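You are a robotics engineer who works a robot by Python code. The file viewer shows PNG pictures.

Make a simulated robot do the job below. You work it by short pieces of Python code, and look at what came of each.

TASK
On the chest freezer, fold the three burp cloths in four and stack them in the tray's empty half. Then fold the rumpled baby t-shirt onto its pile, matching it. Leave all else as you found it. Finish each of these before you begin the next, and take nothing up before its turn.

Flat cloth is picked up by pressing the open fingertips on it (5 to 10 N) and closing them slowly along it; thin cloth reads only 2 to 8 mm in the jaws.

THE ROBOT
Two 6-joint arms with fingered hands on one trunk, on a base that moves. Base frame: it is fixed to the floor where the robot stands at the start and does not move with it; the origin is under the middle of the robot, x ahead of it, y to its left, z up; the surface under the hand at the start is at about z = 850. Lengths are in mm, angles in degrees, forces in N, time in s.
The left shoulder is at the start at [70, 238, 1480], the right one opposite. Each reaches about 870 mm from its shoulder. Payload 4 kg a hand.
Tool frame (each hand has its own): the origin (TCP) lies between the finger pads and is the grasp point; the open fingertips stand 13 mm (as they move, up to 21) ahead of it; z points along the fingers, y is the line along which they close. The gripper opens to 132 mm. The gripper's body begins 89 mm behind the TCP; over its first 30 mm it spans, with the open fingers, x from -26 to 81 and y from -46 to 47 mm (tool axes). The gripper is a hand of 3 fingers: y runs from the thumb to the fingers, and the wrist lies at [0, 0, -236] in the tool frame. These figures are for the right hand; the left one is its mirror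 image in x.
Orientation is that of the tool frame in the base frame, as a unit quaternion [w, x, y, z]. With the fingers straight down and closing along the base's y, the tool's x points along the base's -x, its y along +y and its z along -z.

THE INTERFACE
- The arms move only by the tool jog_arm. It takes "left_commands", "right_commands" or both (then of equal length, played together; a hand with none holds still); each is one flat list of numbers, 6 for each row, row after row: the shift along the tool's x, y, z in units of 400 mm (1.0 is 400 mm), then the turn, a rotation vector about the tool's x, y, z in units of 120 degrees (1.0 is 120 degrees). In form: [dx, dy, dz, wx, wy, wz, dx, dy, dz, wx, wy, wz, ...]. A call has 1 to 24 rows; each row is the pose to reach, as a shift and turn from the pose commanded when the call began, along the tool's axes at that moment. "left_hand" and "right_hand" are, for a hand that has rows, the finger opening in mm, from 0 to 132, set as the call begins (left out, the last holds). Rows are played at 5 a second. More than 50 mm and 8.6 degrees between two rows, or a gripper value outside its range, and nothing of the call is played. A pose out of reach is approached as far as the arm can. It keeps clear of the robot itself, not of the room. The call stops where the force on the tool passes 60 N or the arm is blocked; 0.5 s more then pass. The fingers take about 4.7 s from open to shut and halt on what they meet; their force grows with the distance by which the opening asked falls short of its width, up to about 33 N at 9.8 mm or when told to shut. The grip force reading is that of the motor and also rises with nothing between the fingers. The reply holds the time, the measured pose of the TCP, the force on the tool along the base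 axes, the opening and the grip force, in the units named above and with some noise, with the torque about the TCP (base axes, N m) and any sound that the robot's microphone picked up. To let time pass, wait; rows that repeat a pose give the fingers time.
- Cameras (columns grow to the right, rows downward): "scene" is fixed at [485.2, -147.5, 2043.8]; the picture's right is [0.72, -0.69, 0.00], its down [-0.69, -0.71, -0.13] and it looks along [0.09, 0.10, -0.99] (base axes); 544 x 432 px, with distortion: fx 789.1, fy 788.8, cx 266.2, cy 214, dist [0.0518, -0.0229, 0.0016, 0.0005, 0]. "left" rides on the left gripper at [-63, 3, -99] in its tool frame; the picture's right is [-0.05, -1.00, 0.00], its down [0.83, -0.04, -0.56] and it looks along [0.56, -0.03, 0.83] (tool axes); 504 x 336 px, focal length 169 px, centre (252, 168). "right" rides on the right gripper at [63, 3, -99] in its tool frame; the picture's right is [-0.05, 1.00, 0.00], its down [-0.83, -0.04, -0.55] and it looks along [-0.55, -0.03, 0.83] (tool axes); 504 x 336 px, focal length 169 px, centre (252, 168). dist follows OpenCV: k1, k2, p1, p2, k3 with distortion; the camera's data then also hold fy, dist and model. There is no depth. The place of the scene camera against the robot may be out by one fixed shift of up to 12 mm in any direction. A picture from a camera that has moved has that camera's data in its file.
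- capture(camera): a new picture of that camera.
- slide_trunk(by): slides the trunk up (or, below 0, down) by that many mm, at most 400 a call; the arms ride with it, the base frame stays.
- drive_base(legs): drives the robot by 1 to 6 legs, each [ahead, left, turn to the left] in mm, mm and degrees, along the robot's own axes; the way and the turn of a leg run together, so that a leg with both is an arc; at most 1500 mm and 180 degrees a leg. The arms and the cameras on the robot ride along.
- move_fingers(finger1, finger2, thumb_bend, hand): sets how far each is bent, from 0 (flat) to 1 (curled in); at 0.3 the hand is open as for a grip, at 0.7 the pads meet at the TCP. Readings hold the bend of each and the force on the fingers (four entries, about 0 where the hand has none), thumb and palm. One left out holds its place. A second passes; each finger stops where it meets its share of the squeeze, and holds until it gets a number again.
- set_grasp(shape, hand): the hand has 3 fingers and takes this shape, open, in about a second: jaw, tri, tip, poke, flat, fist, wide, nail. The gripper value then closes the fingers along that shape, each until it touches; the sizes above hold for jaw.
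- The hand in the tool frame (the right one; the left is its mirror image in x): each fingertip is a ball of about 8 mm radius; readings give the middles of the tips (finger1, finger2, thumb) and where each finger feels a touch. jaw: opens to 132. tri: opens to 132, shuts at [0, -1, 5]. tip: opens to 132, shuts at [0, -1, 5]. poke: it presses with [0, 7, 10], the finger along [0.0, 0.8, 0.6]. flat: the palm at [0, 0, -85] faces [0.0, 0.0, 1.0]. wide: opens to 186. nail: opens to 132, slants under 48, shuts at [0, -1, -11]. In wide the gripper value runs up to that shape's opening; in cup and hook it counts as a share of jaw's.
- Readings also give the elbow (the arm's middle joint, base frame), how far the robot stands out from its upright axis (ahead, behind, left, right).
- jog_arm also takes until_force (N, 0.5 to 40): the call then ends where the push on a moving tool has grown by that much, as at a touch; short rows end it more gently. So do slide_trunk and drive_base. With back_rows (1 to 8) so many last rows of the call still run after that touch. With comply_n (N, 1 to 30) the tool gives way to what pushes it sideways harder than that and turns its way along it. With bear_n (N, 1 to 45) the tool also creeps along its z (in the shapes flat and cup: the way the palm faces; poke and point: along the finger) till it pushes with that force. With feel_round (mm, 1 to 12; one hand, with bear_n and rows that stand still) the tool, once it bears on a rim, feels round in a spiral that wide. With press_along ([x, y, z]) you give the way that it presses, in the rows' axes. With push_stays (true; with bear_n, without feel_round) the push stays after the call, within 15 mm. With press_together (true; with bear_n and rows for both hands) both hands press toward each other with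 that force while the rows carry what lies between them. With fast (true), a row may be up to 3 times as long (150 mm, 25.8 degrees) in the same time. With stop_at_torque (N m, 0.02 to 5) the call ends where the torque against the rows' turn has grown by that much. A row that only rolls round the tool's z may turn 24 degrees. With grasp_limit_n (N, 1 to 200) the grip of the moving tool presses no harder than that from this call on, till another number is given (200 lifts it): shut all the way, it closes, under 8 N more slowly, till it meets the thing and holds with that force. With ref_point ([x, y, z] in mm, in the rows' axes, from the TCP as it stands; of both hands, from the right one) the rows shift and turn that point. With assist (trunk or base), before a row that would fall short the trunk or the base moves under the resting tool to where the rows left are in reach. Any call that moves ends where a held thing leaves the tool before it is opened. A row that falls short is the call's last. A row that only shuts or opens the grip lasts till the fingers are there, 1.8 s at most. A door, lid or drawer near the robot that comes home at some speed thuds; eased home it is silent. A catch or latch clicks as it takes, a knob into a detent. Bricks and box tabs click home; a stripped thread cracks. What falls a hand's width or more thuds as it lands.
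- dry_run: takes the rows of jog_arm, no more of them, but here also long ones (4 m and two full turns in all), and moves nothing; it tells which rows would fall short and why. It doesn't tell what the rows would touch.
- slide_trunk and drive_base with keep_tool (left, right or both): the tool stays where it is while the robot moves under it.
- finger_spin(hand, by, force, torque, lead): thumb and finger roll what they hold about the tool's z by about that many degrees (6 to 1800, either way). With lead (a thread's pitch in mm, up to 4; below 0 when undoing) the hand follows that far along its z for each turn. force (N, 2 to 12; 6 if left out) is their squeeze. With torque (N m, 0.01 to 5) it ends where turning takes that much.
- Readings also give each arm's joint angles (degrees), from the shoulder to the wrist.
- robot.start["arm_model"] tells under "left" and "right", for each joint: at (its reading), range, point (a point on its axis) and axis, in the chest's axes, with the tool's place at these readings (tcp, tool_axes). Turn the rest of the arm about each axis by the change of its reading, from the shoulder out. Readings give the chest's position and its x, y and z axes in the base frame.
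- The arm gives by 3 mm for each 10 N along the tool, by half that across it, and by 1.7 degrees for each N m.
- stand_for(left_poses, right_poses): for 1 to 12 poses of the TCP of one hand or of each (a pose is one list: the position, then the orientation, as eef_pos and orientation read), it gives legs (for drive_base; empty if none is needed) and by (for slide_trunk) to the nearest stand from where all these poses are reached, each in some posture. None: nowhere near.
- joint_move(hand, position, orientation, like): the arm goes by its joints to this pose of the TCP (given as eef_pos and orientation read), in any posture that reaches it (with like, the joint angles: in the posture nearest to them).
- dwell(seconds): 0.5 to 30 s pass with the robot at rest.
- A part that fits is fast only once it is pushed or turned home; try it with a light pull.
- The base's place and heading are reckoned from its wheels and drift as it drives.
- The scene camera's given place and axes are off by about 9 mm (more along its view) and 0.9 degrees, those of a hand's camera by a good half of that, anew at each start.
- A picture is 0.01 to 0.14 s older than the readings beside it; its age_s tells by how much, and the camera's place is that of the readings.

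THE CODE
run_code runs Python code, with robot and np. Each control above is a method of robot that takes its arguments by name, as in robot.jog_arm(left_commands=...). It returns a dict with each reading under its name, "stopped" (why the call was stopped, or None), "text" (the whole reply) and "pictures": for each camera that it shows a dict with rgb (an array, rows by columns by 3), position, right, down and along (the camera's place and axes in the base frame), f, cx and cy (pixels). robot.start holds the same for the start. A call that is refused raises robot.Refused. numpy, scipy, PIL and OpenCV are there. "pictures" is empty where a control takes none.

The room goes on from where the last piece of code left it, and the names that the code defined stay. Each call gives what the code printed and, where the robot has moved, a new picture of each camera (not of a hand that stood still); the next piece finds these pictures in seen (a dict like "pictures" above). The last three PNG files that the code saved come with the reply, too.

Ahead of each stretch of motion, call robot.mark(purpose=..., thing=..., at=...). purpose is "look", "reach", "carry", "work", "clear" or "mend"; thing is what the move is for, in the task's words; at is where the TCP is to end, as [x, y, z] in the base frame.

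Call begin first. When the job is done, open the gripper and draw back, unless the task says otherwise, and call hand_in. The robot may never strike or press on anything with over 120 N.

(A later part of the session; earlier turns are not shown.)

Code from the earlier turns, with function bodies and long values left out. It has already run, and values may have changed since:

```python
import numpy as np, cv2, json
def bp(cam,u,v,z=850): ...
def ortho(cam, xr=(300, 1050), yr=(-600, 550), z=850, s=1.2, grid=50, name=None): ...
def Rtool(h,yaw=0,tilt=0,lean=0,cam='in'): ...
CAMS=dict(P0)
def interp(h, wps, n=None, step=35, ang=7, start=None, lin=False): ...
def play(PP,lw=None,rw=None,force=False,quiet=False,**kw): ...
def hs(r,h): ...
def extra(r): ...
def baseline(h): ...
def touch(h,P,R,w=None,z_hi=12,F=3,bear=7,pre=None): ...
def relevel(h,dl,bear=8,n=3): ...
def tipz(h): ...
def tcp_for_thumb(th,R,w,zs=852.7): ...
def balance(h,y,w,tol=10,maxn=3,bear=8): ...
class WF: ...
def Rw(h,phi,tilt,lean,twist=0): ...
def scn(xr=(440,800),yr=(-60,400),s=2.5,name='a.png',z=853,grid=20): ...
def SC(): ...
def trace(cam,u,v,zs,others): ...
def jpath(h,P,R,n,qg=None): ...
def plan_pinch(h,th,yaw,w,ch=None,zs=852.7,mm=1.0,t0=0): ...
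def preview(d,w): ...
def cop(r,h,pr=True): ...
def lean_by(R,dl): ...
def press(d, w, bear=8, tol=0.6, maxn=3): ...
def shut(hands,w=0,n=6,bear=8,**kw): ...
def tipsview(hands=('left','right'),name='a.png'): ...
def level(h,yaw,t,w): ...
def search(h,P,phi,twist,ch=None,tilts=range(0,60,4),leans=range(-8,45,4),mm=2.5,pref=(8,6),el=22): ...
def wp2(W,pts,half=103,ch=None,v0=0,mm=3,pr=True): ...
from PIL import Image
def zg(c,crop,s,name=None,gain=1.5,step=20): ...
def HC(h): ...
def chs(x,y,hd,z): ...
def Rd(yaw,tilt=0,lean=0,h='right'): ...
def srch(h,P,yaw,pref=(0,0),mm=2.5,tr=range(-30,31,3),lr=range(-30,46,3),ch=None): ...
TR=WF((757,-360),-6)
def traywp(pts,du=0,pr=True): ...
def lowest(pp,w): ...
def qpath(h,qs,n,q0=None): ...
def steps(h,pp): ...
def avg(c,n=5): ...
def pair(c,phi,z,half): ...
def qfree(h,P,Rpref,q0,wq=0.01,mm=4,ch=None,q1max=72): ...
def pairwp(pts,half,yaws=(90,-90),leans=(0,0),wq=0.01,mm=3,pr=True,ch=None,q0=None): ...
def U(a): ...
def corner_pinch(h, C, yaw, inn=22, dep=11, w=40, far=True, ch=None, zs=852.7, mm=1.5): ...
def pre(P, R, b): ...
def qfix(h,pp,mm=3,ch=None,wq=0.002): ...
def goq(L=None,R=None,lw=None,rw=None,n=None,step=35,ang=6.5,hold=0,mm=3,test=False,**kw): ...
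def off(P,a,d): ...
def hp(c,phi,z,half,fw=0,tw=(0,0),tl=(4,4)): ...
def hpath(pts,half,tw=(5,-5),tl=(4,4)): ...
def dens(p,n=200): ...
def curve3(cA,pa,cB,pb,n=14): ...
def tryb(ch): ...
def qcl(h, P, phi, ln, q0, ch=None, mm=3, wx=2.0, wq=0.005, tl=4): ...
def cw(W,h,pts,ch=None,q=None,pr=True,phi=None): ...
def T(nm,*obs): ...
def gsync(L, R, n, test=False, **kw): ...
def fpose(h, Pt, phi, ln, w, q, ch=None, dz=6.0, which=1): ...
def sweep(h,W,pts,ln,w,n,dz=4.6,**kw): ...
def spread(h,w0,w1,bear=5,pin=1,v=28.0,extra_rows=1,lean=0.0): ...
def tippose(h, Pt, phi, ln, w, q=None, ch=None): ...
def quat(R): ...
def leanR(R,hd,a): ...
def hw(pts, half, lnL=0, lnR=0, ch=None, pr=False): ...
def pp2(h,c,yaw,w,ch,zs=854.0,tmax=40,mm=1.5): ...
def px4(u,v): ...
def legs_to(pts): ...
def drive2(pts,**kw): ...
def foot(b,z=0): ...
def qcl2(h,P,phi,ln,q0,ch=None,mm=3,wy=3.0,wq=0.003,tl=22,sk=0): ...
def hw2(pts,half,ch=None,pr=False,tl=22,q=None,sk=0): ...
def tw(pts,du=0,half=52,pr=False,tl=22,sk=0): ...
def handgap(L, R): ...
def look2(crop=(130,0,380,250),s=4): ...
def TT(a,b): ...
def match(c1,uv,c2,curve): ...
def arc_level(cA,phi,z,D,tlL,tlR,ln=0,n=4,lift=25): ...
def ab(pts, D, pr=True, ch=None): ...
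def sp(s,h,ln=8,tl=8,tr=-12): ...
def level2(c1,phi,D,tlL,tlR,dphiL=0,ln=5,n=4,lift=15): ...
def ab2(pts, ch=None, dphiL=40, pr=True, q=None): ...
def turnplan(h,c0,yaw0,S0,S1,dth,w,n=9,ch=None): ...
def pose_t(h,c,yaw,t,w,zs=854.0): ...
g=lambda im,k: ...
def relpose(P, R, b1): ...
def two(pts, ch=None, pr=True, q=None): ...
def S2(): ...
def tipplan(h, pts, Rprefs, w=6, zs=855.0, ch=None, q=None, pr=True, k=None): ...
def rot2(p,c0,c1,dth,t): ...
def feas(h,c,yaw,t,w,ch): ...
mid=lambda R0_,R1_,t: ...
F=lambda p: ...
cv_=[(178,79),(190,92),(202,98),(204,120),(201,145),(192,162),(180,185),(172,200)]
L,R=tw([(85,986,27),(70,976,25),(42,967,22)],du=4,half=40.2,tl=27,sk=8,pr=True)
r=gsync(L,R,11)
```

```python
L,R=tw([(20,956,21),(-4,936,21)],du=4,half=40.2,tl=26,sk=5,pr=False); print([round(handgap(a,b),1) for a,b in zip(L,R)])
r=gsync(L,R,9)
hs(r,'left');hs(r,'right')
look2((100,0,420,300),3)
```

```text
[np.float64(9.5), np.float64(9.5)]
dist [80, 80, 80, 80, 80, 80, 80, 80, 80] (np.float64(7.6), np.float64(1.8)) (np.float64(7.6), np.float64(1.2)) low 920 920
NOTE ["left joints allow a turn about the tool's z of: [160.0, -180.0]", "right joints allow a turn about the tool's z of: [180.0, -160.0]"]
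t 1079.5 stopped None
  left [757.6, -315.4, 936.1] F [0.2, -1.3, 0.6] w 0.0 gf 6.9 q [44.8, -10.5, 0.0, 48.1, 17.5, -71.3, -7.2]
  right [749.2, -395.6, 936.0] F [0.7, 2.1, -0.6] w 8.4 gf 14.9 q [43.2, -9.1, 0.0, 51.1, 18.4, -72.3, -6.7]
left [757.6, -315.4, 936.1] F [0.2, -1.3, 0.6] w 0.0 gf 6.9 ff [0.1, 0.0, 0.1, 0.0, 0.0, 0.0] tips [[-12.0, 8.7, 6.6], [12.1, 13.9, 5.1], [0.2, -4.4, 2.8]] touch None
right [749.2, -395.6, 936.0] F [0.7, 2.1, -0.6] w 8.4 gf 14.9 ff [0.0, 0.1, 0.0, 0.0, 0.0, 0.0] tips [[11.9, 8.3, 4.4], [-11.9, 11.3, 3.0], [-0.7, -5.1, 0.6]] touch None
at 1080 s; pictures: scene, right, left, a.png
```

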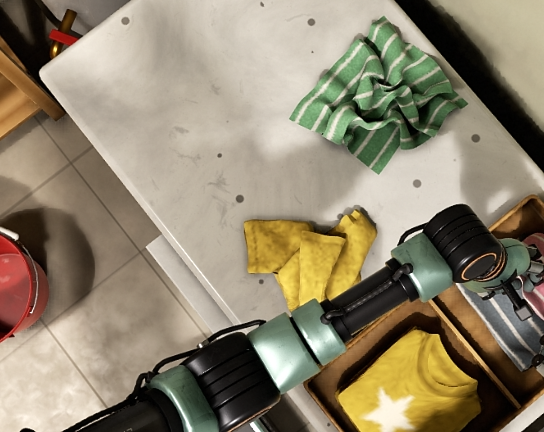

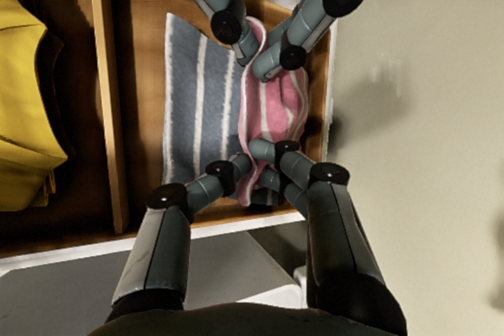

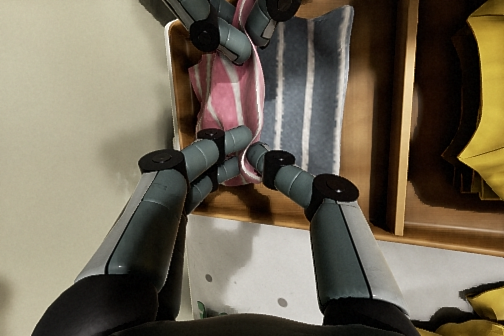

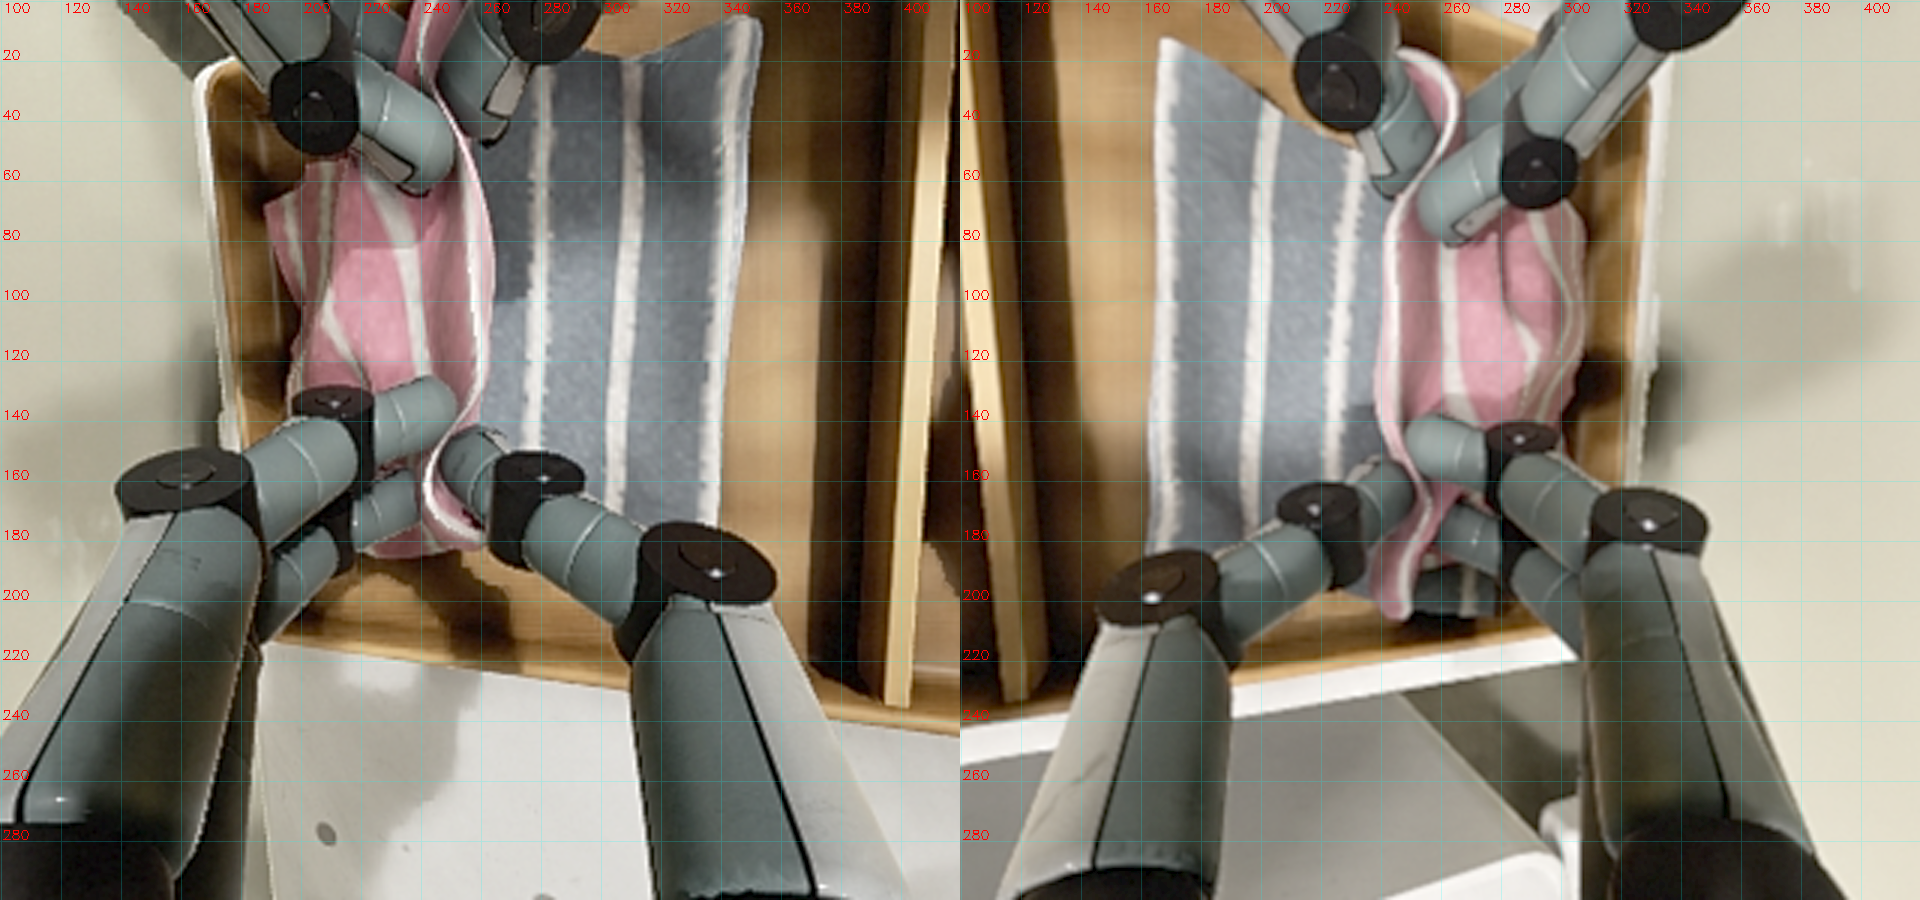

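```python
avg('left',8); avg('right',8); avg('scene',8)
A_=zg(CAMS['left'],(170,10,290,200),6,None,1.5,10); B_=zg(CAMS['right'],(210,10,330,210),6,None,1.5,10)[:1140]
C_=zg(CAMS['scene'],(484,215,544,341),9,None,1.3,10); C_=np.pad(C_,((0,1140-C_.shape[0]),(0,0),(0,0)))
Image.fromarray(np.hstack([A_,B_,C_])).save('a.png')
cl,cr=HC('left'),HC('right')
for z in (870,890):
    print(z,[TR.inv(bp(cl,u,v,z)).round()[:2].tolist() for u,v in [(188,68),(197,110),(195,130),(205,55),(225,185)]],[TR.inv(bp(cr,u,v,z)).round()[:2].tolist() for u,v in [(305,68),(309,90),(303,135),(275,190),(280,205)]])
```

```text
870 [[104.0, -58.0], [95.0, -7.0], [101.0, 17.0], [78.0, -67.0], [62.0, 86.0]] [[88.0, 70.0], [96.0, 46.0], [92.0, -8.0], [56.0, -75.0], [64.0, -95.0]]
890 [[87.0, -47.0], [79.0, -3.0], [84.0, 18.0], [64.0, -56.0], [49.0, 79.0]] [[72.0, 59.0], [79.0, 38.0], [76.0, -9.0], [44.0, -69.0], [51.0, -87.0]]
at 1080 s; pictures: a.png
```

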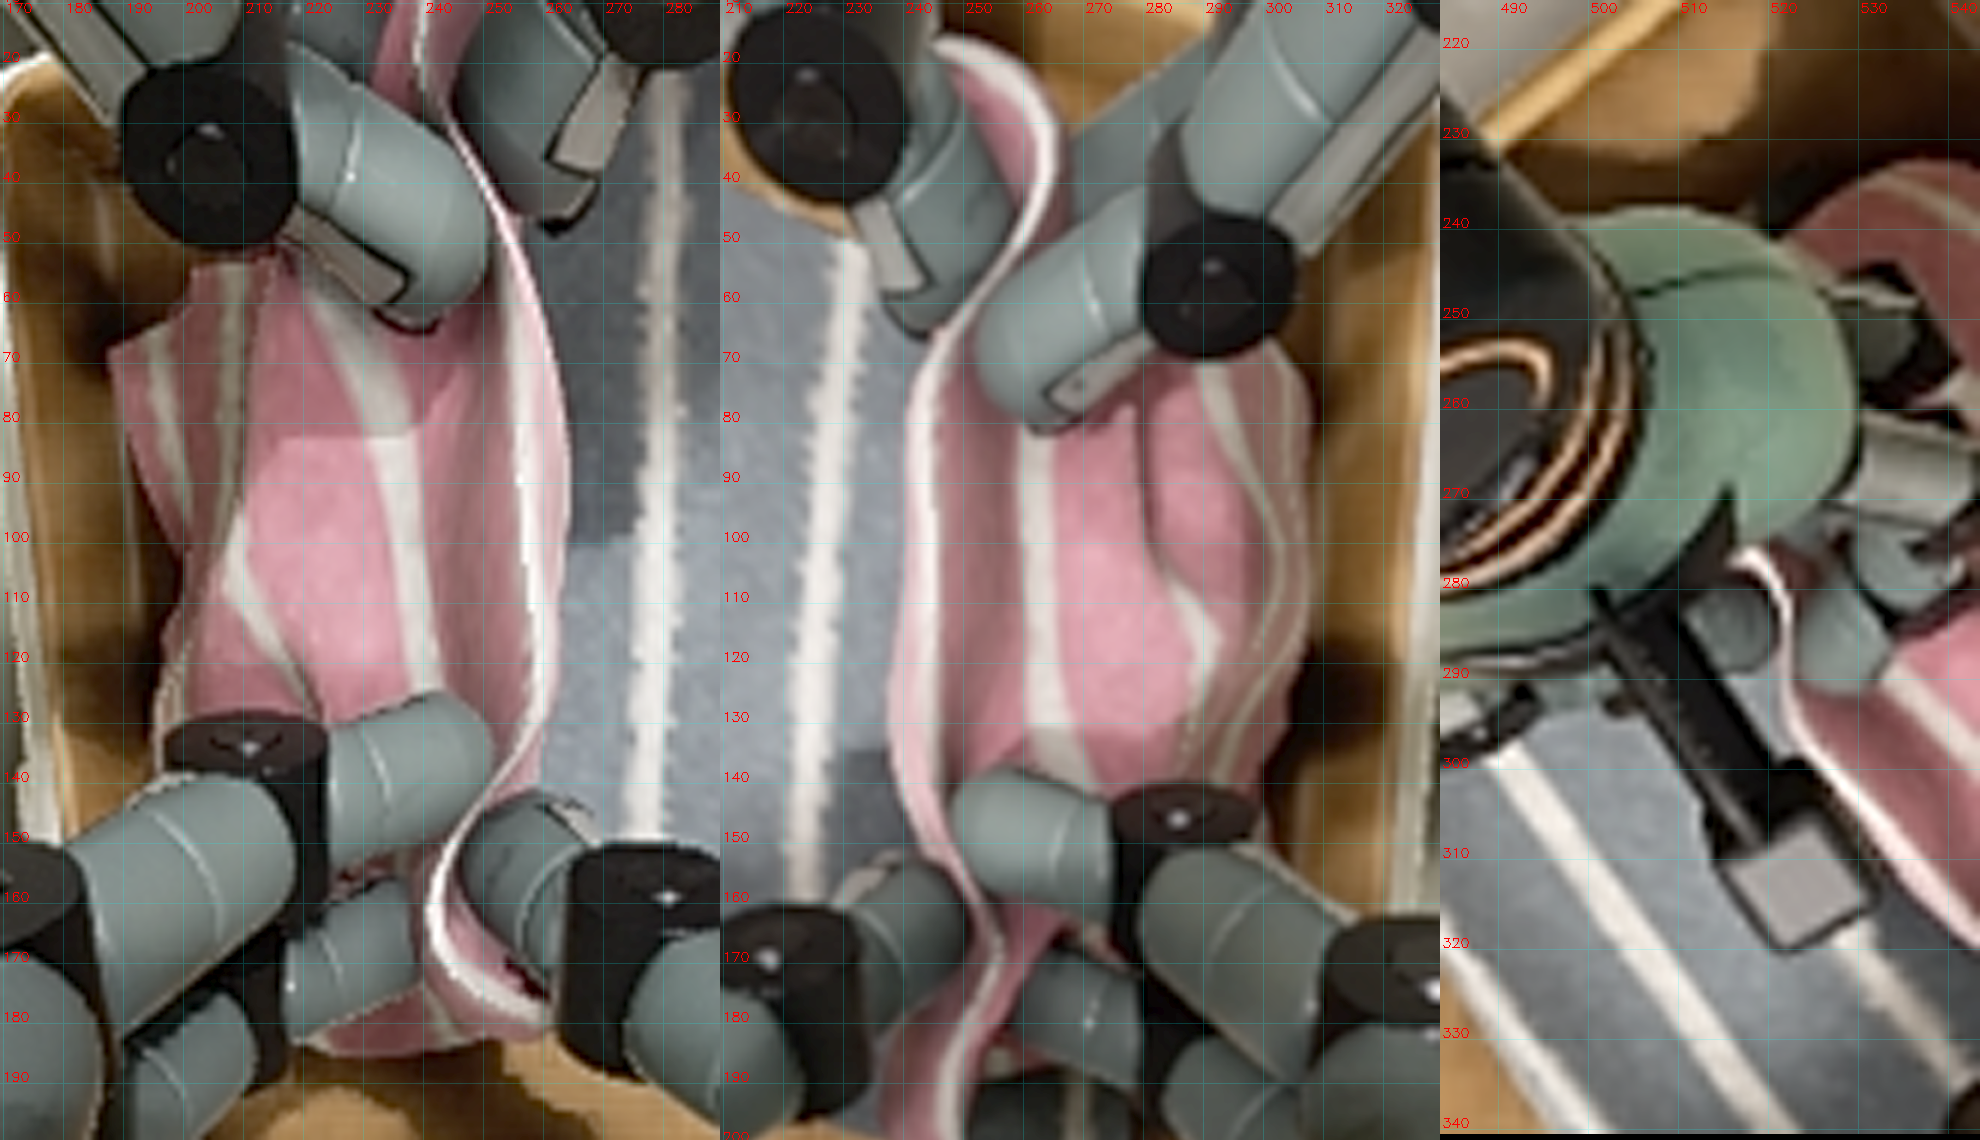

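```python
L,R=tw([(-26,918,23),(-43,900,26)],du=3,half=40.2,tl=25,sk=3,pr=True); print([round(handgap(a,b),1) for a,b in zip(L,R)])
r=gsync(L,R,9)
hs(r,'left');hs(r,'right')
look2((100,0,420,300),3)
```

```text
l [ 736. -314.  918.] 0.0 [38, -12, 0, 55, 15, -71, -6] z [ 0.35 -0.42 -0.83] y [ 0.91 -0.05  0.41]
r [ 727. -394.  918.] 0.0 [36, -10, 0, 58, 16, -71, -5] z [ 0.35  0.42 -0.83] y [0.91 0.05 0.41]
l [ 719. -313.  900.] 0.0 [33, -11, 0, 59, 19, -69, -9] z [ 0.36 -0.47 -0.81] y [ 0.9  -0.05  0.43]
r [ 710. -393.  900.] 0.0 [31, -10, 0, 63, 17, -69, -7] z [ 0.38  0.44 -0.81] y [0.9  0.05 0.44]
[np.float64(6.7), np.float64(15.5)]
dist [81, 81, 80, 80, 80, 80, 80, 80, 80] (np.float64(7.3), np.float64(0.9)) (np.float64(7.3), np.float64(0.7)) low 884 884
NOTE ["left joints allow a turn about the tool's z of: [160.0, -180.0]", "right joints allow a turn about the tool's z of: [180.0, -160.0]"]
t 1081.8 stopped None
  left [718.2, -312.0, 899.8] F [0.2, -1.7, 0.2] w 0.0 gf 6.3 q [32.8, -10.8, 0.0, 60.5, 18.7, -70.2, -8.5]
  right [710.1, -392.8, 900.6] F [0.6, 2.6, -0.7] w 8.4 gf 15.3 q [30.4, -10.4, 0.0, 64.9, 16.1, -70.2, -6.7]
left [718.2, -312.0, 899.8] F [0.2, -1.7, 0.2] w 0.0 gf 6.3 ff [0.0, 0.1, 0.0, 0.0, 0.0, 0.1] tips [[-12.0, 8.7, 6.6], [12.1, 13.9, 5.1], [0.2, -4.4, 2.8]] touch None
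right [710.1, -392.8, 900.6] F [0.6, 2.6, -0.7] w 8.4 gf 15.3 ff [0.0, 0.0, 0.1, 0.0, 0.0, 0.0] tips [[11.9, 8.3, 4.4], [-11.9, 11.3, 3.0], [-0.7, -5.1, 0.6]] touch None
at 1082 s; pictures: scene, right, left, a.png
```

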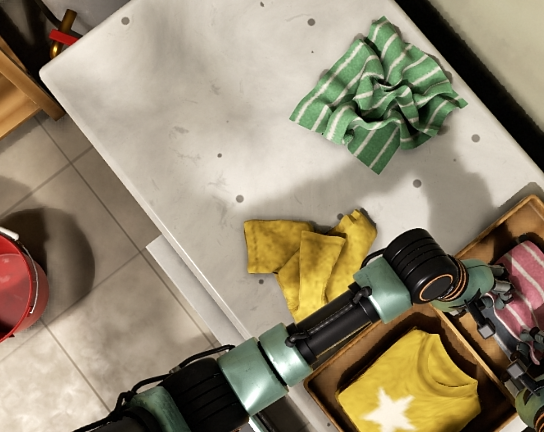

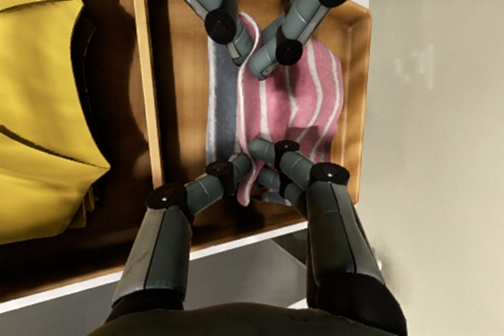

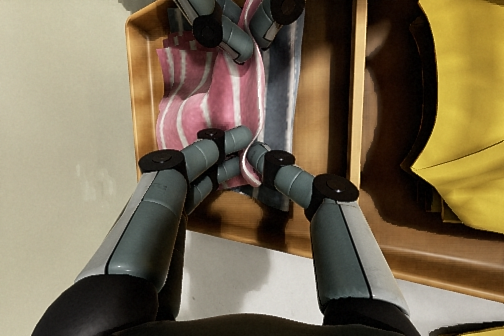

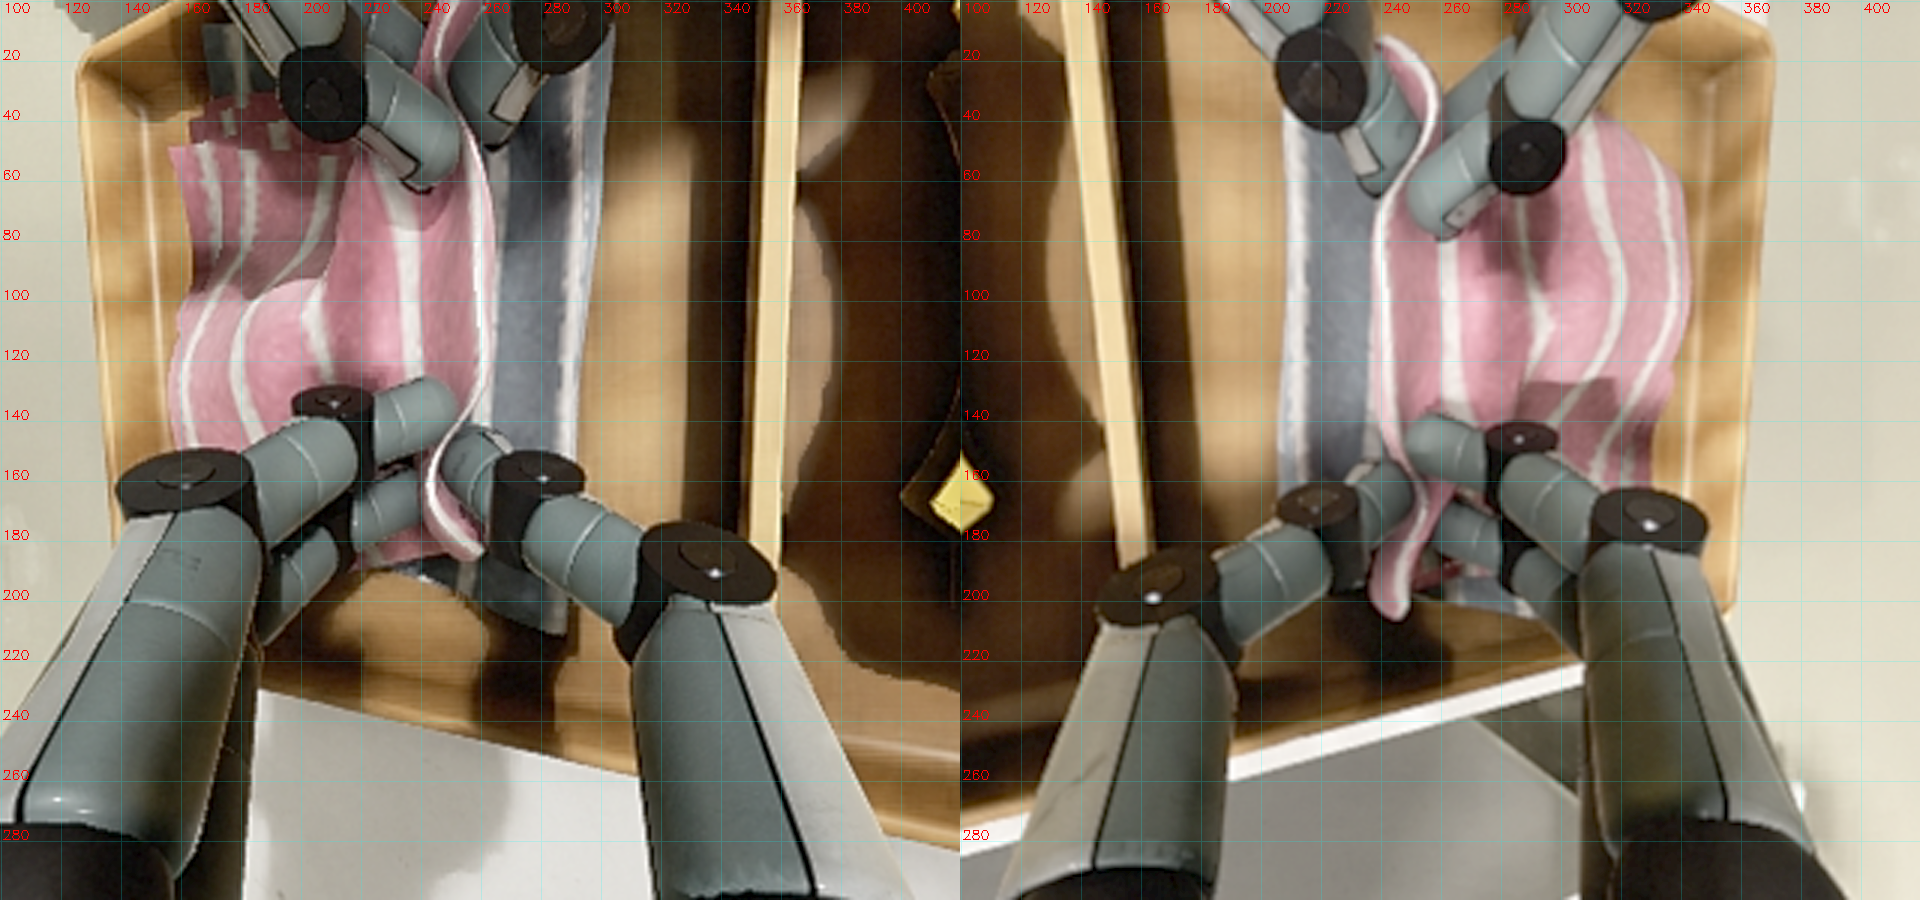

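```python
L,R=tw([(-48,893,26)],du=2,half=40.2,tl=25,sk=0)
r=gsync(L,R,4,quiet=True)
robot.mark(purpose='clear',thing='pink burp cloth',at=[float(x) for x in TR.p(-50,0,1000)])
L,R=tw([(-52,894,25),(-57,897,22)],du=2,half=41,tl=26,sk=0)
r=gsync(L,R,6,lw=30,rw=30)
hs(r,'left');hs(r,'right')
look2((100,0,420,300),3)
```

```text
dist [81, 81, 81, 80] (np.float64(2.4), np.float64(0.9)) (np.float64(2.7), np.float64(0.9)) low 878 877
dist [81, 82, 82, 82, 82, 82] (np.float64(2.1), np.float64(1.0)) (np.float64(2.0), np.float64(1.0)) low 878 877
NOTE ["left joints allow a turn about the tool's z of: [160.0, -170.0]", "right joints allow a turn about the tool's z of: [170.0, -170.0]"]
t 1085.1 stopped None
  left [705.3, -311.9, 897.7] F [0.2, -0.1, 0.3] w 30.2 gf 0.0 q [32.5, -10.6, 0.0, 61.2, 19.3, -73.6, -4.0]
  right [695.9, -393.1, 897.3] F [0.3, 0.7, -0.5] w 30.0 gf 0.0 q [29.4, -10.0, 0.0, 66.4, 17.3, -73.4, -2.9]
left [705.3, -311.9, 897.7] F [0.2, -0.1, 0.3] w 30.2 gf 0.0 ff [0.0, 0.1, 0.0, 0.0, 0.0, 0.0] tips [[-11.2, 22.7, 5.1], [12.2, 23.1, 4.5], [0.4, -24.3, 4.9]] touch None
right [695.9, -393.1, 897.3] F [0.3, 0.7, -0.5] w 30.0 gf 0.0 ff [0.0, 0.0, 0.0, 0.1, 0.0, 0.0] tips [[12.0, 23.1, 4.6], [-11.7, 22.0, 5.3], [-0.2, -23.9, 3.7]] touch None
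at 1085 s; pictures: scene, right, left, a.png
```

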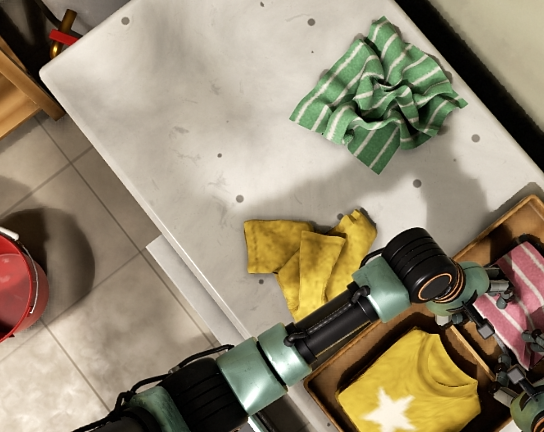

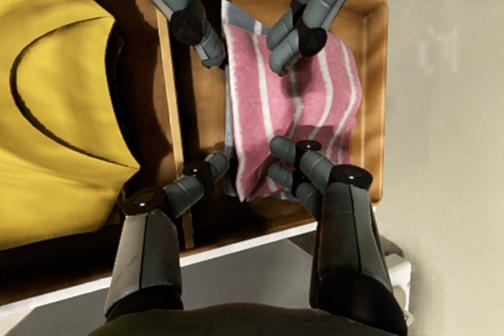

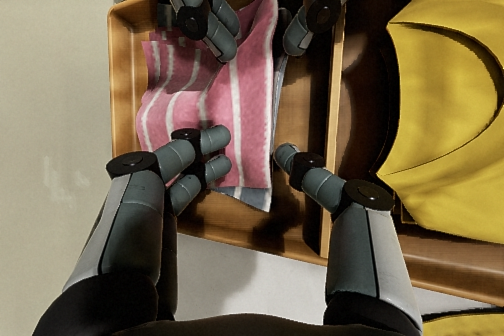

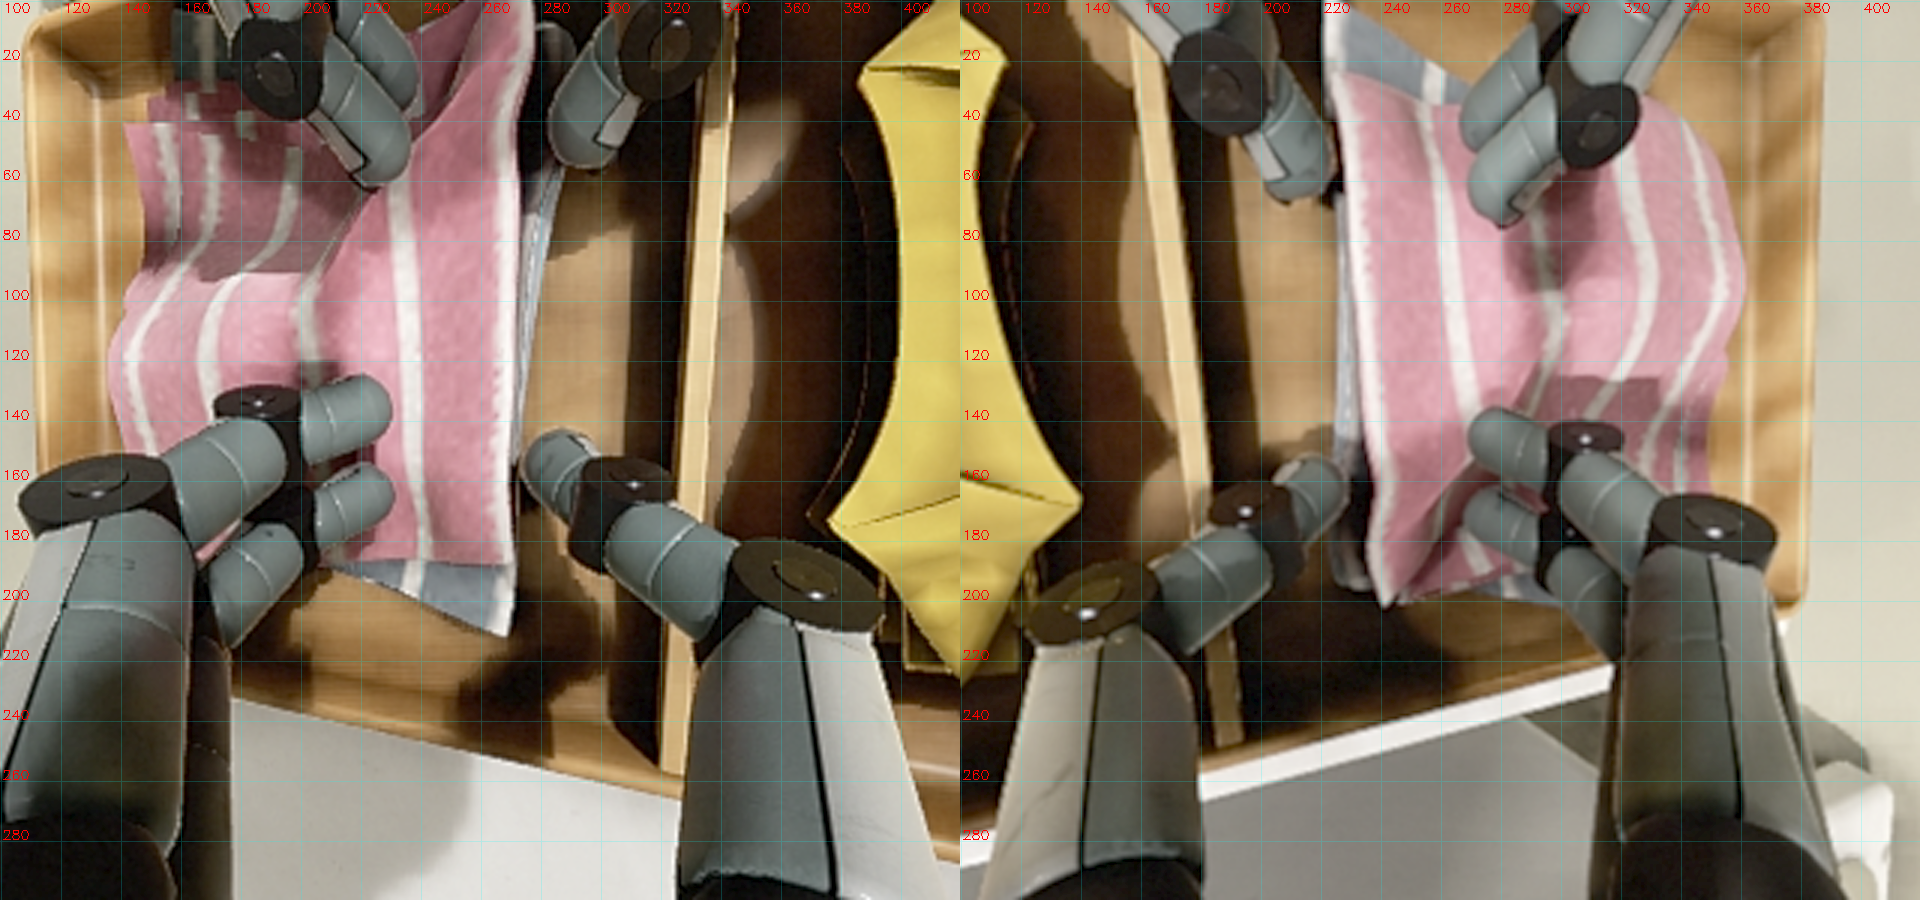

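```python
L1,R1=tw([(-56,915,20),(-48,950,18)],du=2,half=43,tl=26)
L2,R2=tw([(-20,1000,18)],du=-2,half=85.0,tl=22)
r=gsync(L1+L2,R1+R2,9)
look2((130,0,370,180),4); Image.open('a.png').save('b.png')
Image.fromarray(np.hstack([g(ortho(HC(h),xr=(640,880),yr=(-490,-240),s=3.6,grid=20,z=876),1.3) for h in('left','right')])).save('a.png')
```

```text
dist [85, 86, 86, 86, 93, 110, 131, 153, 170] (np.float64(16.5), np.float64(1.0)) (np.float64(16.9), np.float64(1.2)) low 892 891
NOTE ["left joints allow a turn about the tool's z of: [170.0, -170.0]", "right joints allow a turn about the tool's z of: [170.0, -170.0]"]
t 1088.0 stopped None
  left [745.1, -275.8, 998.6] F [0.5, 0.3, 0.6] w 30.2 gf 0.1 q [43.4, -9.2, 0.0, 64.1, 13.8, -88.1, 2.7]
  right [728.6, -444.5, 999.5] F [0.2, 0.7, -0.8] w 30.0 gf 0.2 q [42.6, -6.1, 0.0, 66.1, 16.3, -89.4, 3.5]
at 1088 s; pictures: scene, right, left, b.png, a.png
```

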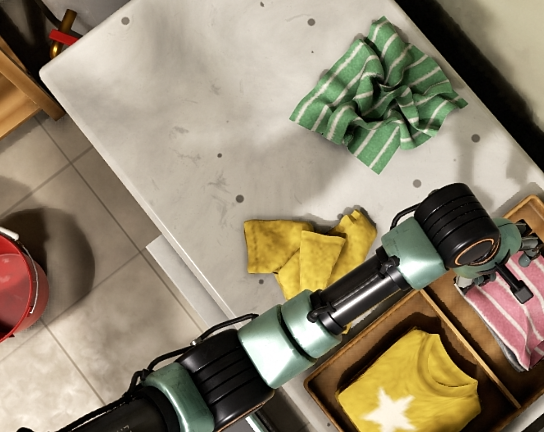

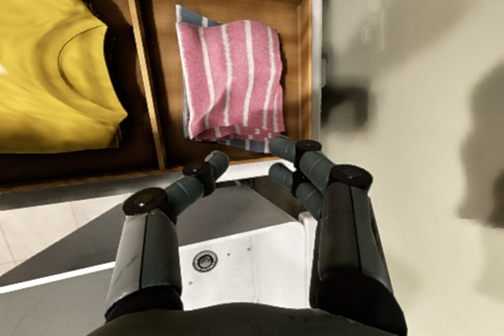

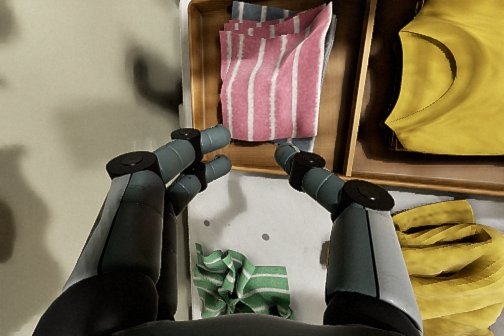

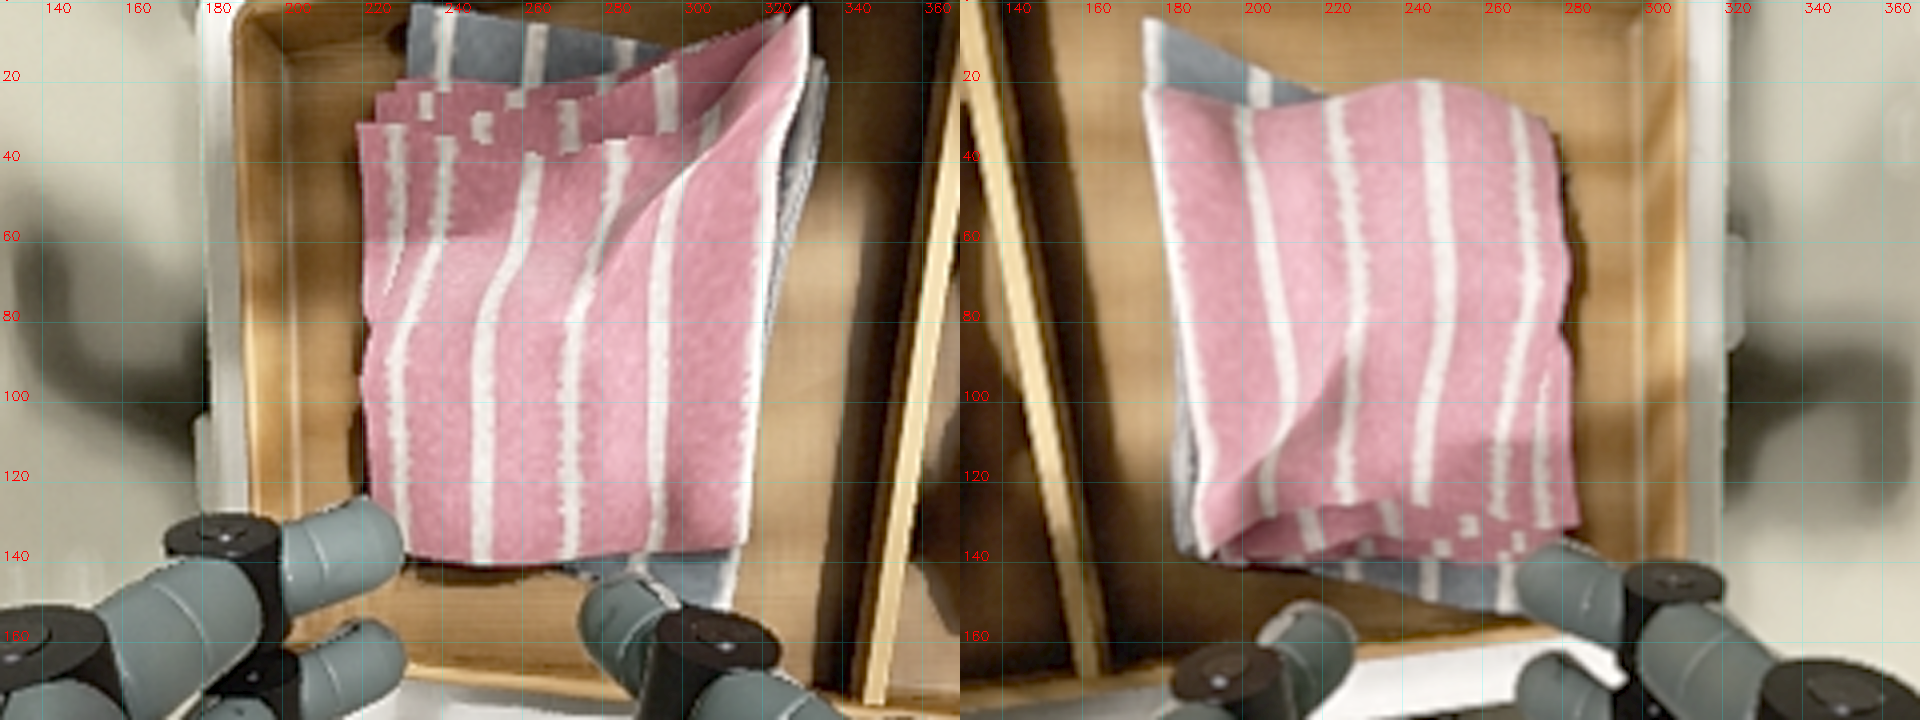

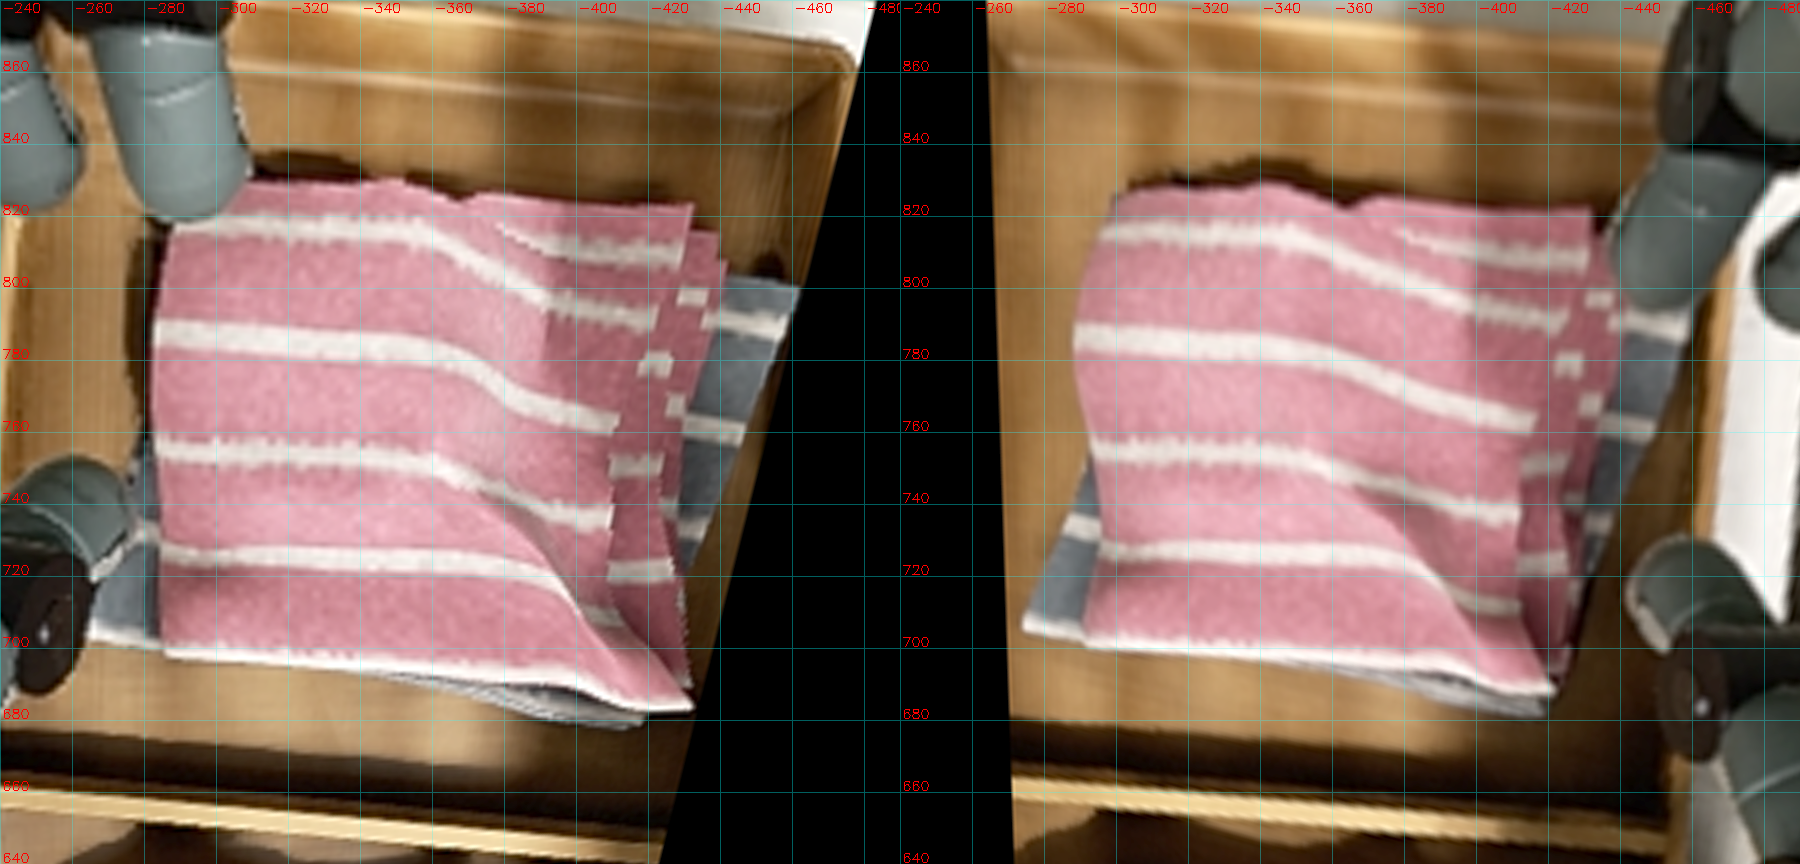

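```python
for nm,a,b in [('fold right',(331,1),(190,138)),('fold left',(315,135),(177,22)),('s6 left',(293,137),(201,26)),('s7 left',(271,139),(222,24)),('s8 left',(250,140),(246,20)),('top s9 end',(241,34),(264,127)),('top s8 end',(262,38),(244,125)),('top s7 end',(283,34),(226,125)),('2nd corner',(219,30),(284,130)),('blue nl',(312,152),(176,4))]:
    print(nm,TT(a,b))
cl,cr=HC('left'),HC('right')
s6R=[(201,26),(203,50),(209,75),(212,95),(211,105),(205,115),(205,128)]
s7R=[(222,24),(226,50),(229,72),(227,90),(226,105),(226,125)]
s8R=[(246,20),(249,45),(251,70),(248,90),(245,110),(244,125)]
for nm,pts,cv_ in [('s6',[(297,50),(294,75),(293,105)],s6R),('s7',[(279,60),(273,80),(272,105)],s7R),('s8',[(259,60),(251,80),(250,105)],s8R)]:
    print(nm,[TR.inv(match(cl,uv,cr,cv_)[0]).round().tolist() for uv in pts])
```

```text
fold right (array([-63., -67., 896.]), array([1.4, 1.4]))
fold left (array([-64.,  68., 867.]), array([2., 2.]))
s6 left (array([-35.,  72., 856.]), array([1.4, 1.4]))
s7 left (array([ -5.,  77., 857.]), array([1., 1.]))
s8 left (array([ 25.,  80., 866.]), array([0.9, 0.9]))
top s9 end (array([ 40., -58., 876.]), array([0.5, 0.5]))
top s8 end (array([ 13., -54., 869.]), array([0.9, 0.9]))
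top s7 end (array([-15., -53., 875.]), array([0.2, 0.2]))
2nd corner (array([ 70., -64., 880.]), array([0.5, 0.5]))
blue nl (array([-63.,  92., 858.]), array([2., 2.]))
s6 [[-42.0, 6.0, 972.0], [-28.0, -17.0, 834.0], [-33.0, 30.0, 867.0]]
s7 [[-13.0, -22.0, 880.0], [-10.0, 5.0, 894.0], [-4.0, 30.0, 865.0]]
s8 [[15.0, -26.0, 875.0], [8.0, 12.0, 926.0], [34.0, 27.0, 846.0]]
at 1088 s; pictures: none, as the robot has not moved
```

```python
def boxgap(L,R,w=30):
    def pts(s):
        cam=[[x,y,z] for x in (30,55,81) for y in (-16,0,16) for z in (-119,-104,-89)]
        body=[[x,y,z] for x in (-28,0,28) for y in np.linspace(-46-w/2,46+w/2,5) for z in (-10,-40,-70)]
        palm=[[45*np.cos(a),47*np.sin(a),z] for a in np.linspace(0,6.28,12) for z in np.linspace(-250,-100,6)]
        return np.array(cam+body+palm,float)*[s,1,1]
    A=L[0]+pts(-1)@L[1].T; B_=R[0]+pts(1)@R[1].T
    return np.linalg.norm(A[:,None]-B_[None],axis=2).min()
Lp=tipplan('left',[(712,-335)],[Rtool('left',-6,28,22)],w=30,zs=866)
Rp=tipplan('right',[(778,-400),(793,-412)],[Rtool('right',-6,24,32)]*2,w=30,zs=866)
print([round(boxgap(Lp[0],b)) for b in Rp])
```

```text
l [ 733. -335.  886.] 2 [11.3 21.7  0. ] [41, -12, 0, 44, 20, -63, -6] 1 [ 0.27 -0.51 -0.82]
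r [ 795. -404.  890.] 2 [29.2 21.3  0. ] [49, -9, 0, 28, 21, -44, -11] 2 [ 0.55  0.34 -0.76]
r [ 809. -416.  892.] 2 [31.9 24.7  0. ] [48, -9, 0, 28, 20, -38, -11] 7 [ 0.63  0.3  -0.72]
[8, 19]
at 1088 s; pictures: none, as the robot has not moved
```

```python
Lp=tipplan('left',[(714,-315)],[Rtool('left',-6,22,22)],w=30,zs=866)
Rp=tipplan('right',[(778,-400),(794,-412)],[Rtool('right',-6,24,36)]*2,w=30,zs=866)
print([round(boxgap(Lp[0],b)) for b in Rp])
robot.mark(purpose='reach',thing='pink burp cloth',at=[float(x) for x in Rp[0][0]])
up_=lambda a,dz:(a[0]+[0,0,dz],a[1])
r=goq(L=[up_(Lp[0],28)],R=[up_(Rp[0],28)],quiet=True,step=25)
r=play({'left':interp('left',[up_(Lp[0],1)],5)+[up_(Lp[0],1)]*3,'right':interp('right',[up_(Rp[0],1)],5)+[up_(Rp[0],1)]*3},quiet=True,bear_n=2.5)
hs(r,'left'); hs(r,'right')
look2((130,0,370,220),4)
```

```text
l [ 735. -316.  886.] 2 [11.2 20.   0. ] [41, -12, 0, 46, 14, -66, -3] 2 [ 0.28 -0.43 -0.86]
r [ 795. -403.  891.] 2 [30.7 22.9  0. ] [46, -9, 0, 32, 22, -44, -14] 0 [ 0.58  0.35 -0.74]
r [ 809. -416.  892.] 2 [32.7 25.5  0. ] [48, -8, 0, 28, 22, -38, -14] 4 [ 0.63  0.31 -0.71]
[17, 25]
left [735.0, -316.9, 884.2] F [0.0, -0.6, 2.1] w 30.2 gf 0.1 ff [0.0, 0.0, 0.0, 0.1, 0.0, 0.1] tips [[-11.2, 22.7, 5.1], [12.2, 23.1, 4.5], [0.4, -24.3, 4.9]] touch None
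right [797.1, -402.0, 890.7] F [-0.3, 0.8, 3.6] w 28.3 gf 0.0 ff [0.1, 0.0, 0.1, 0.1, 0.1, 0.1] tips [[12.0, 23.1, 4.6], [-11.7, 22.0, 5.3], [0.3, -23.0, 4.6]] touch None
at 1092 s; pictures: scene, right, left, a.png
```

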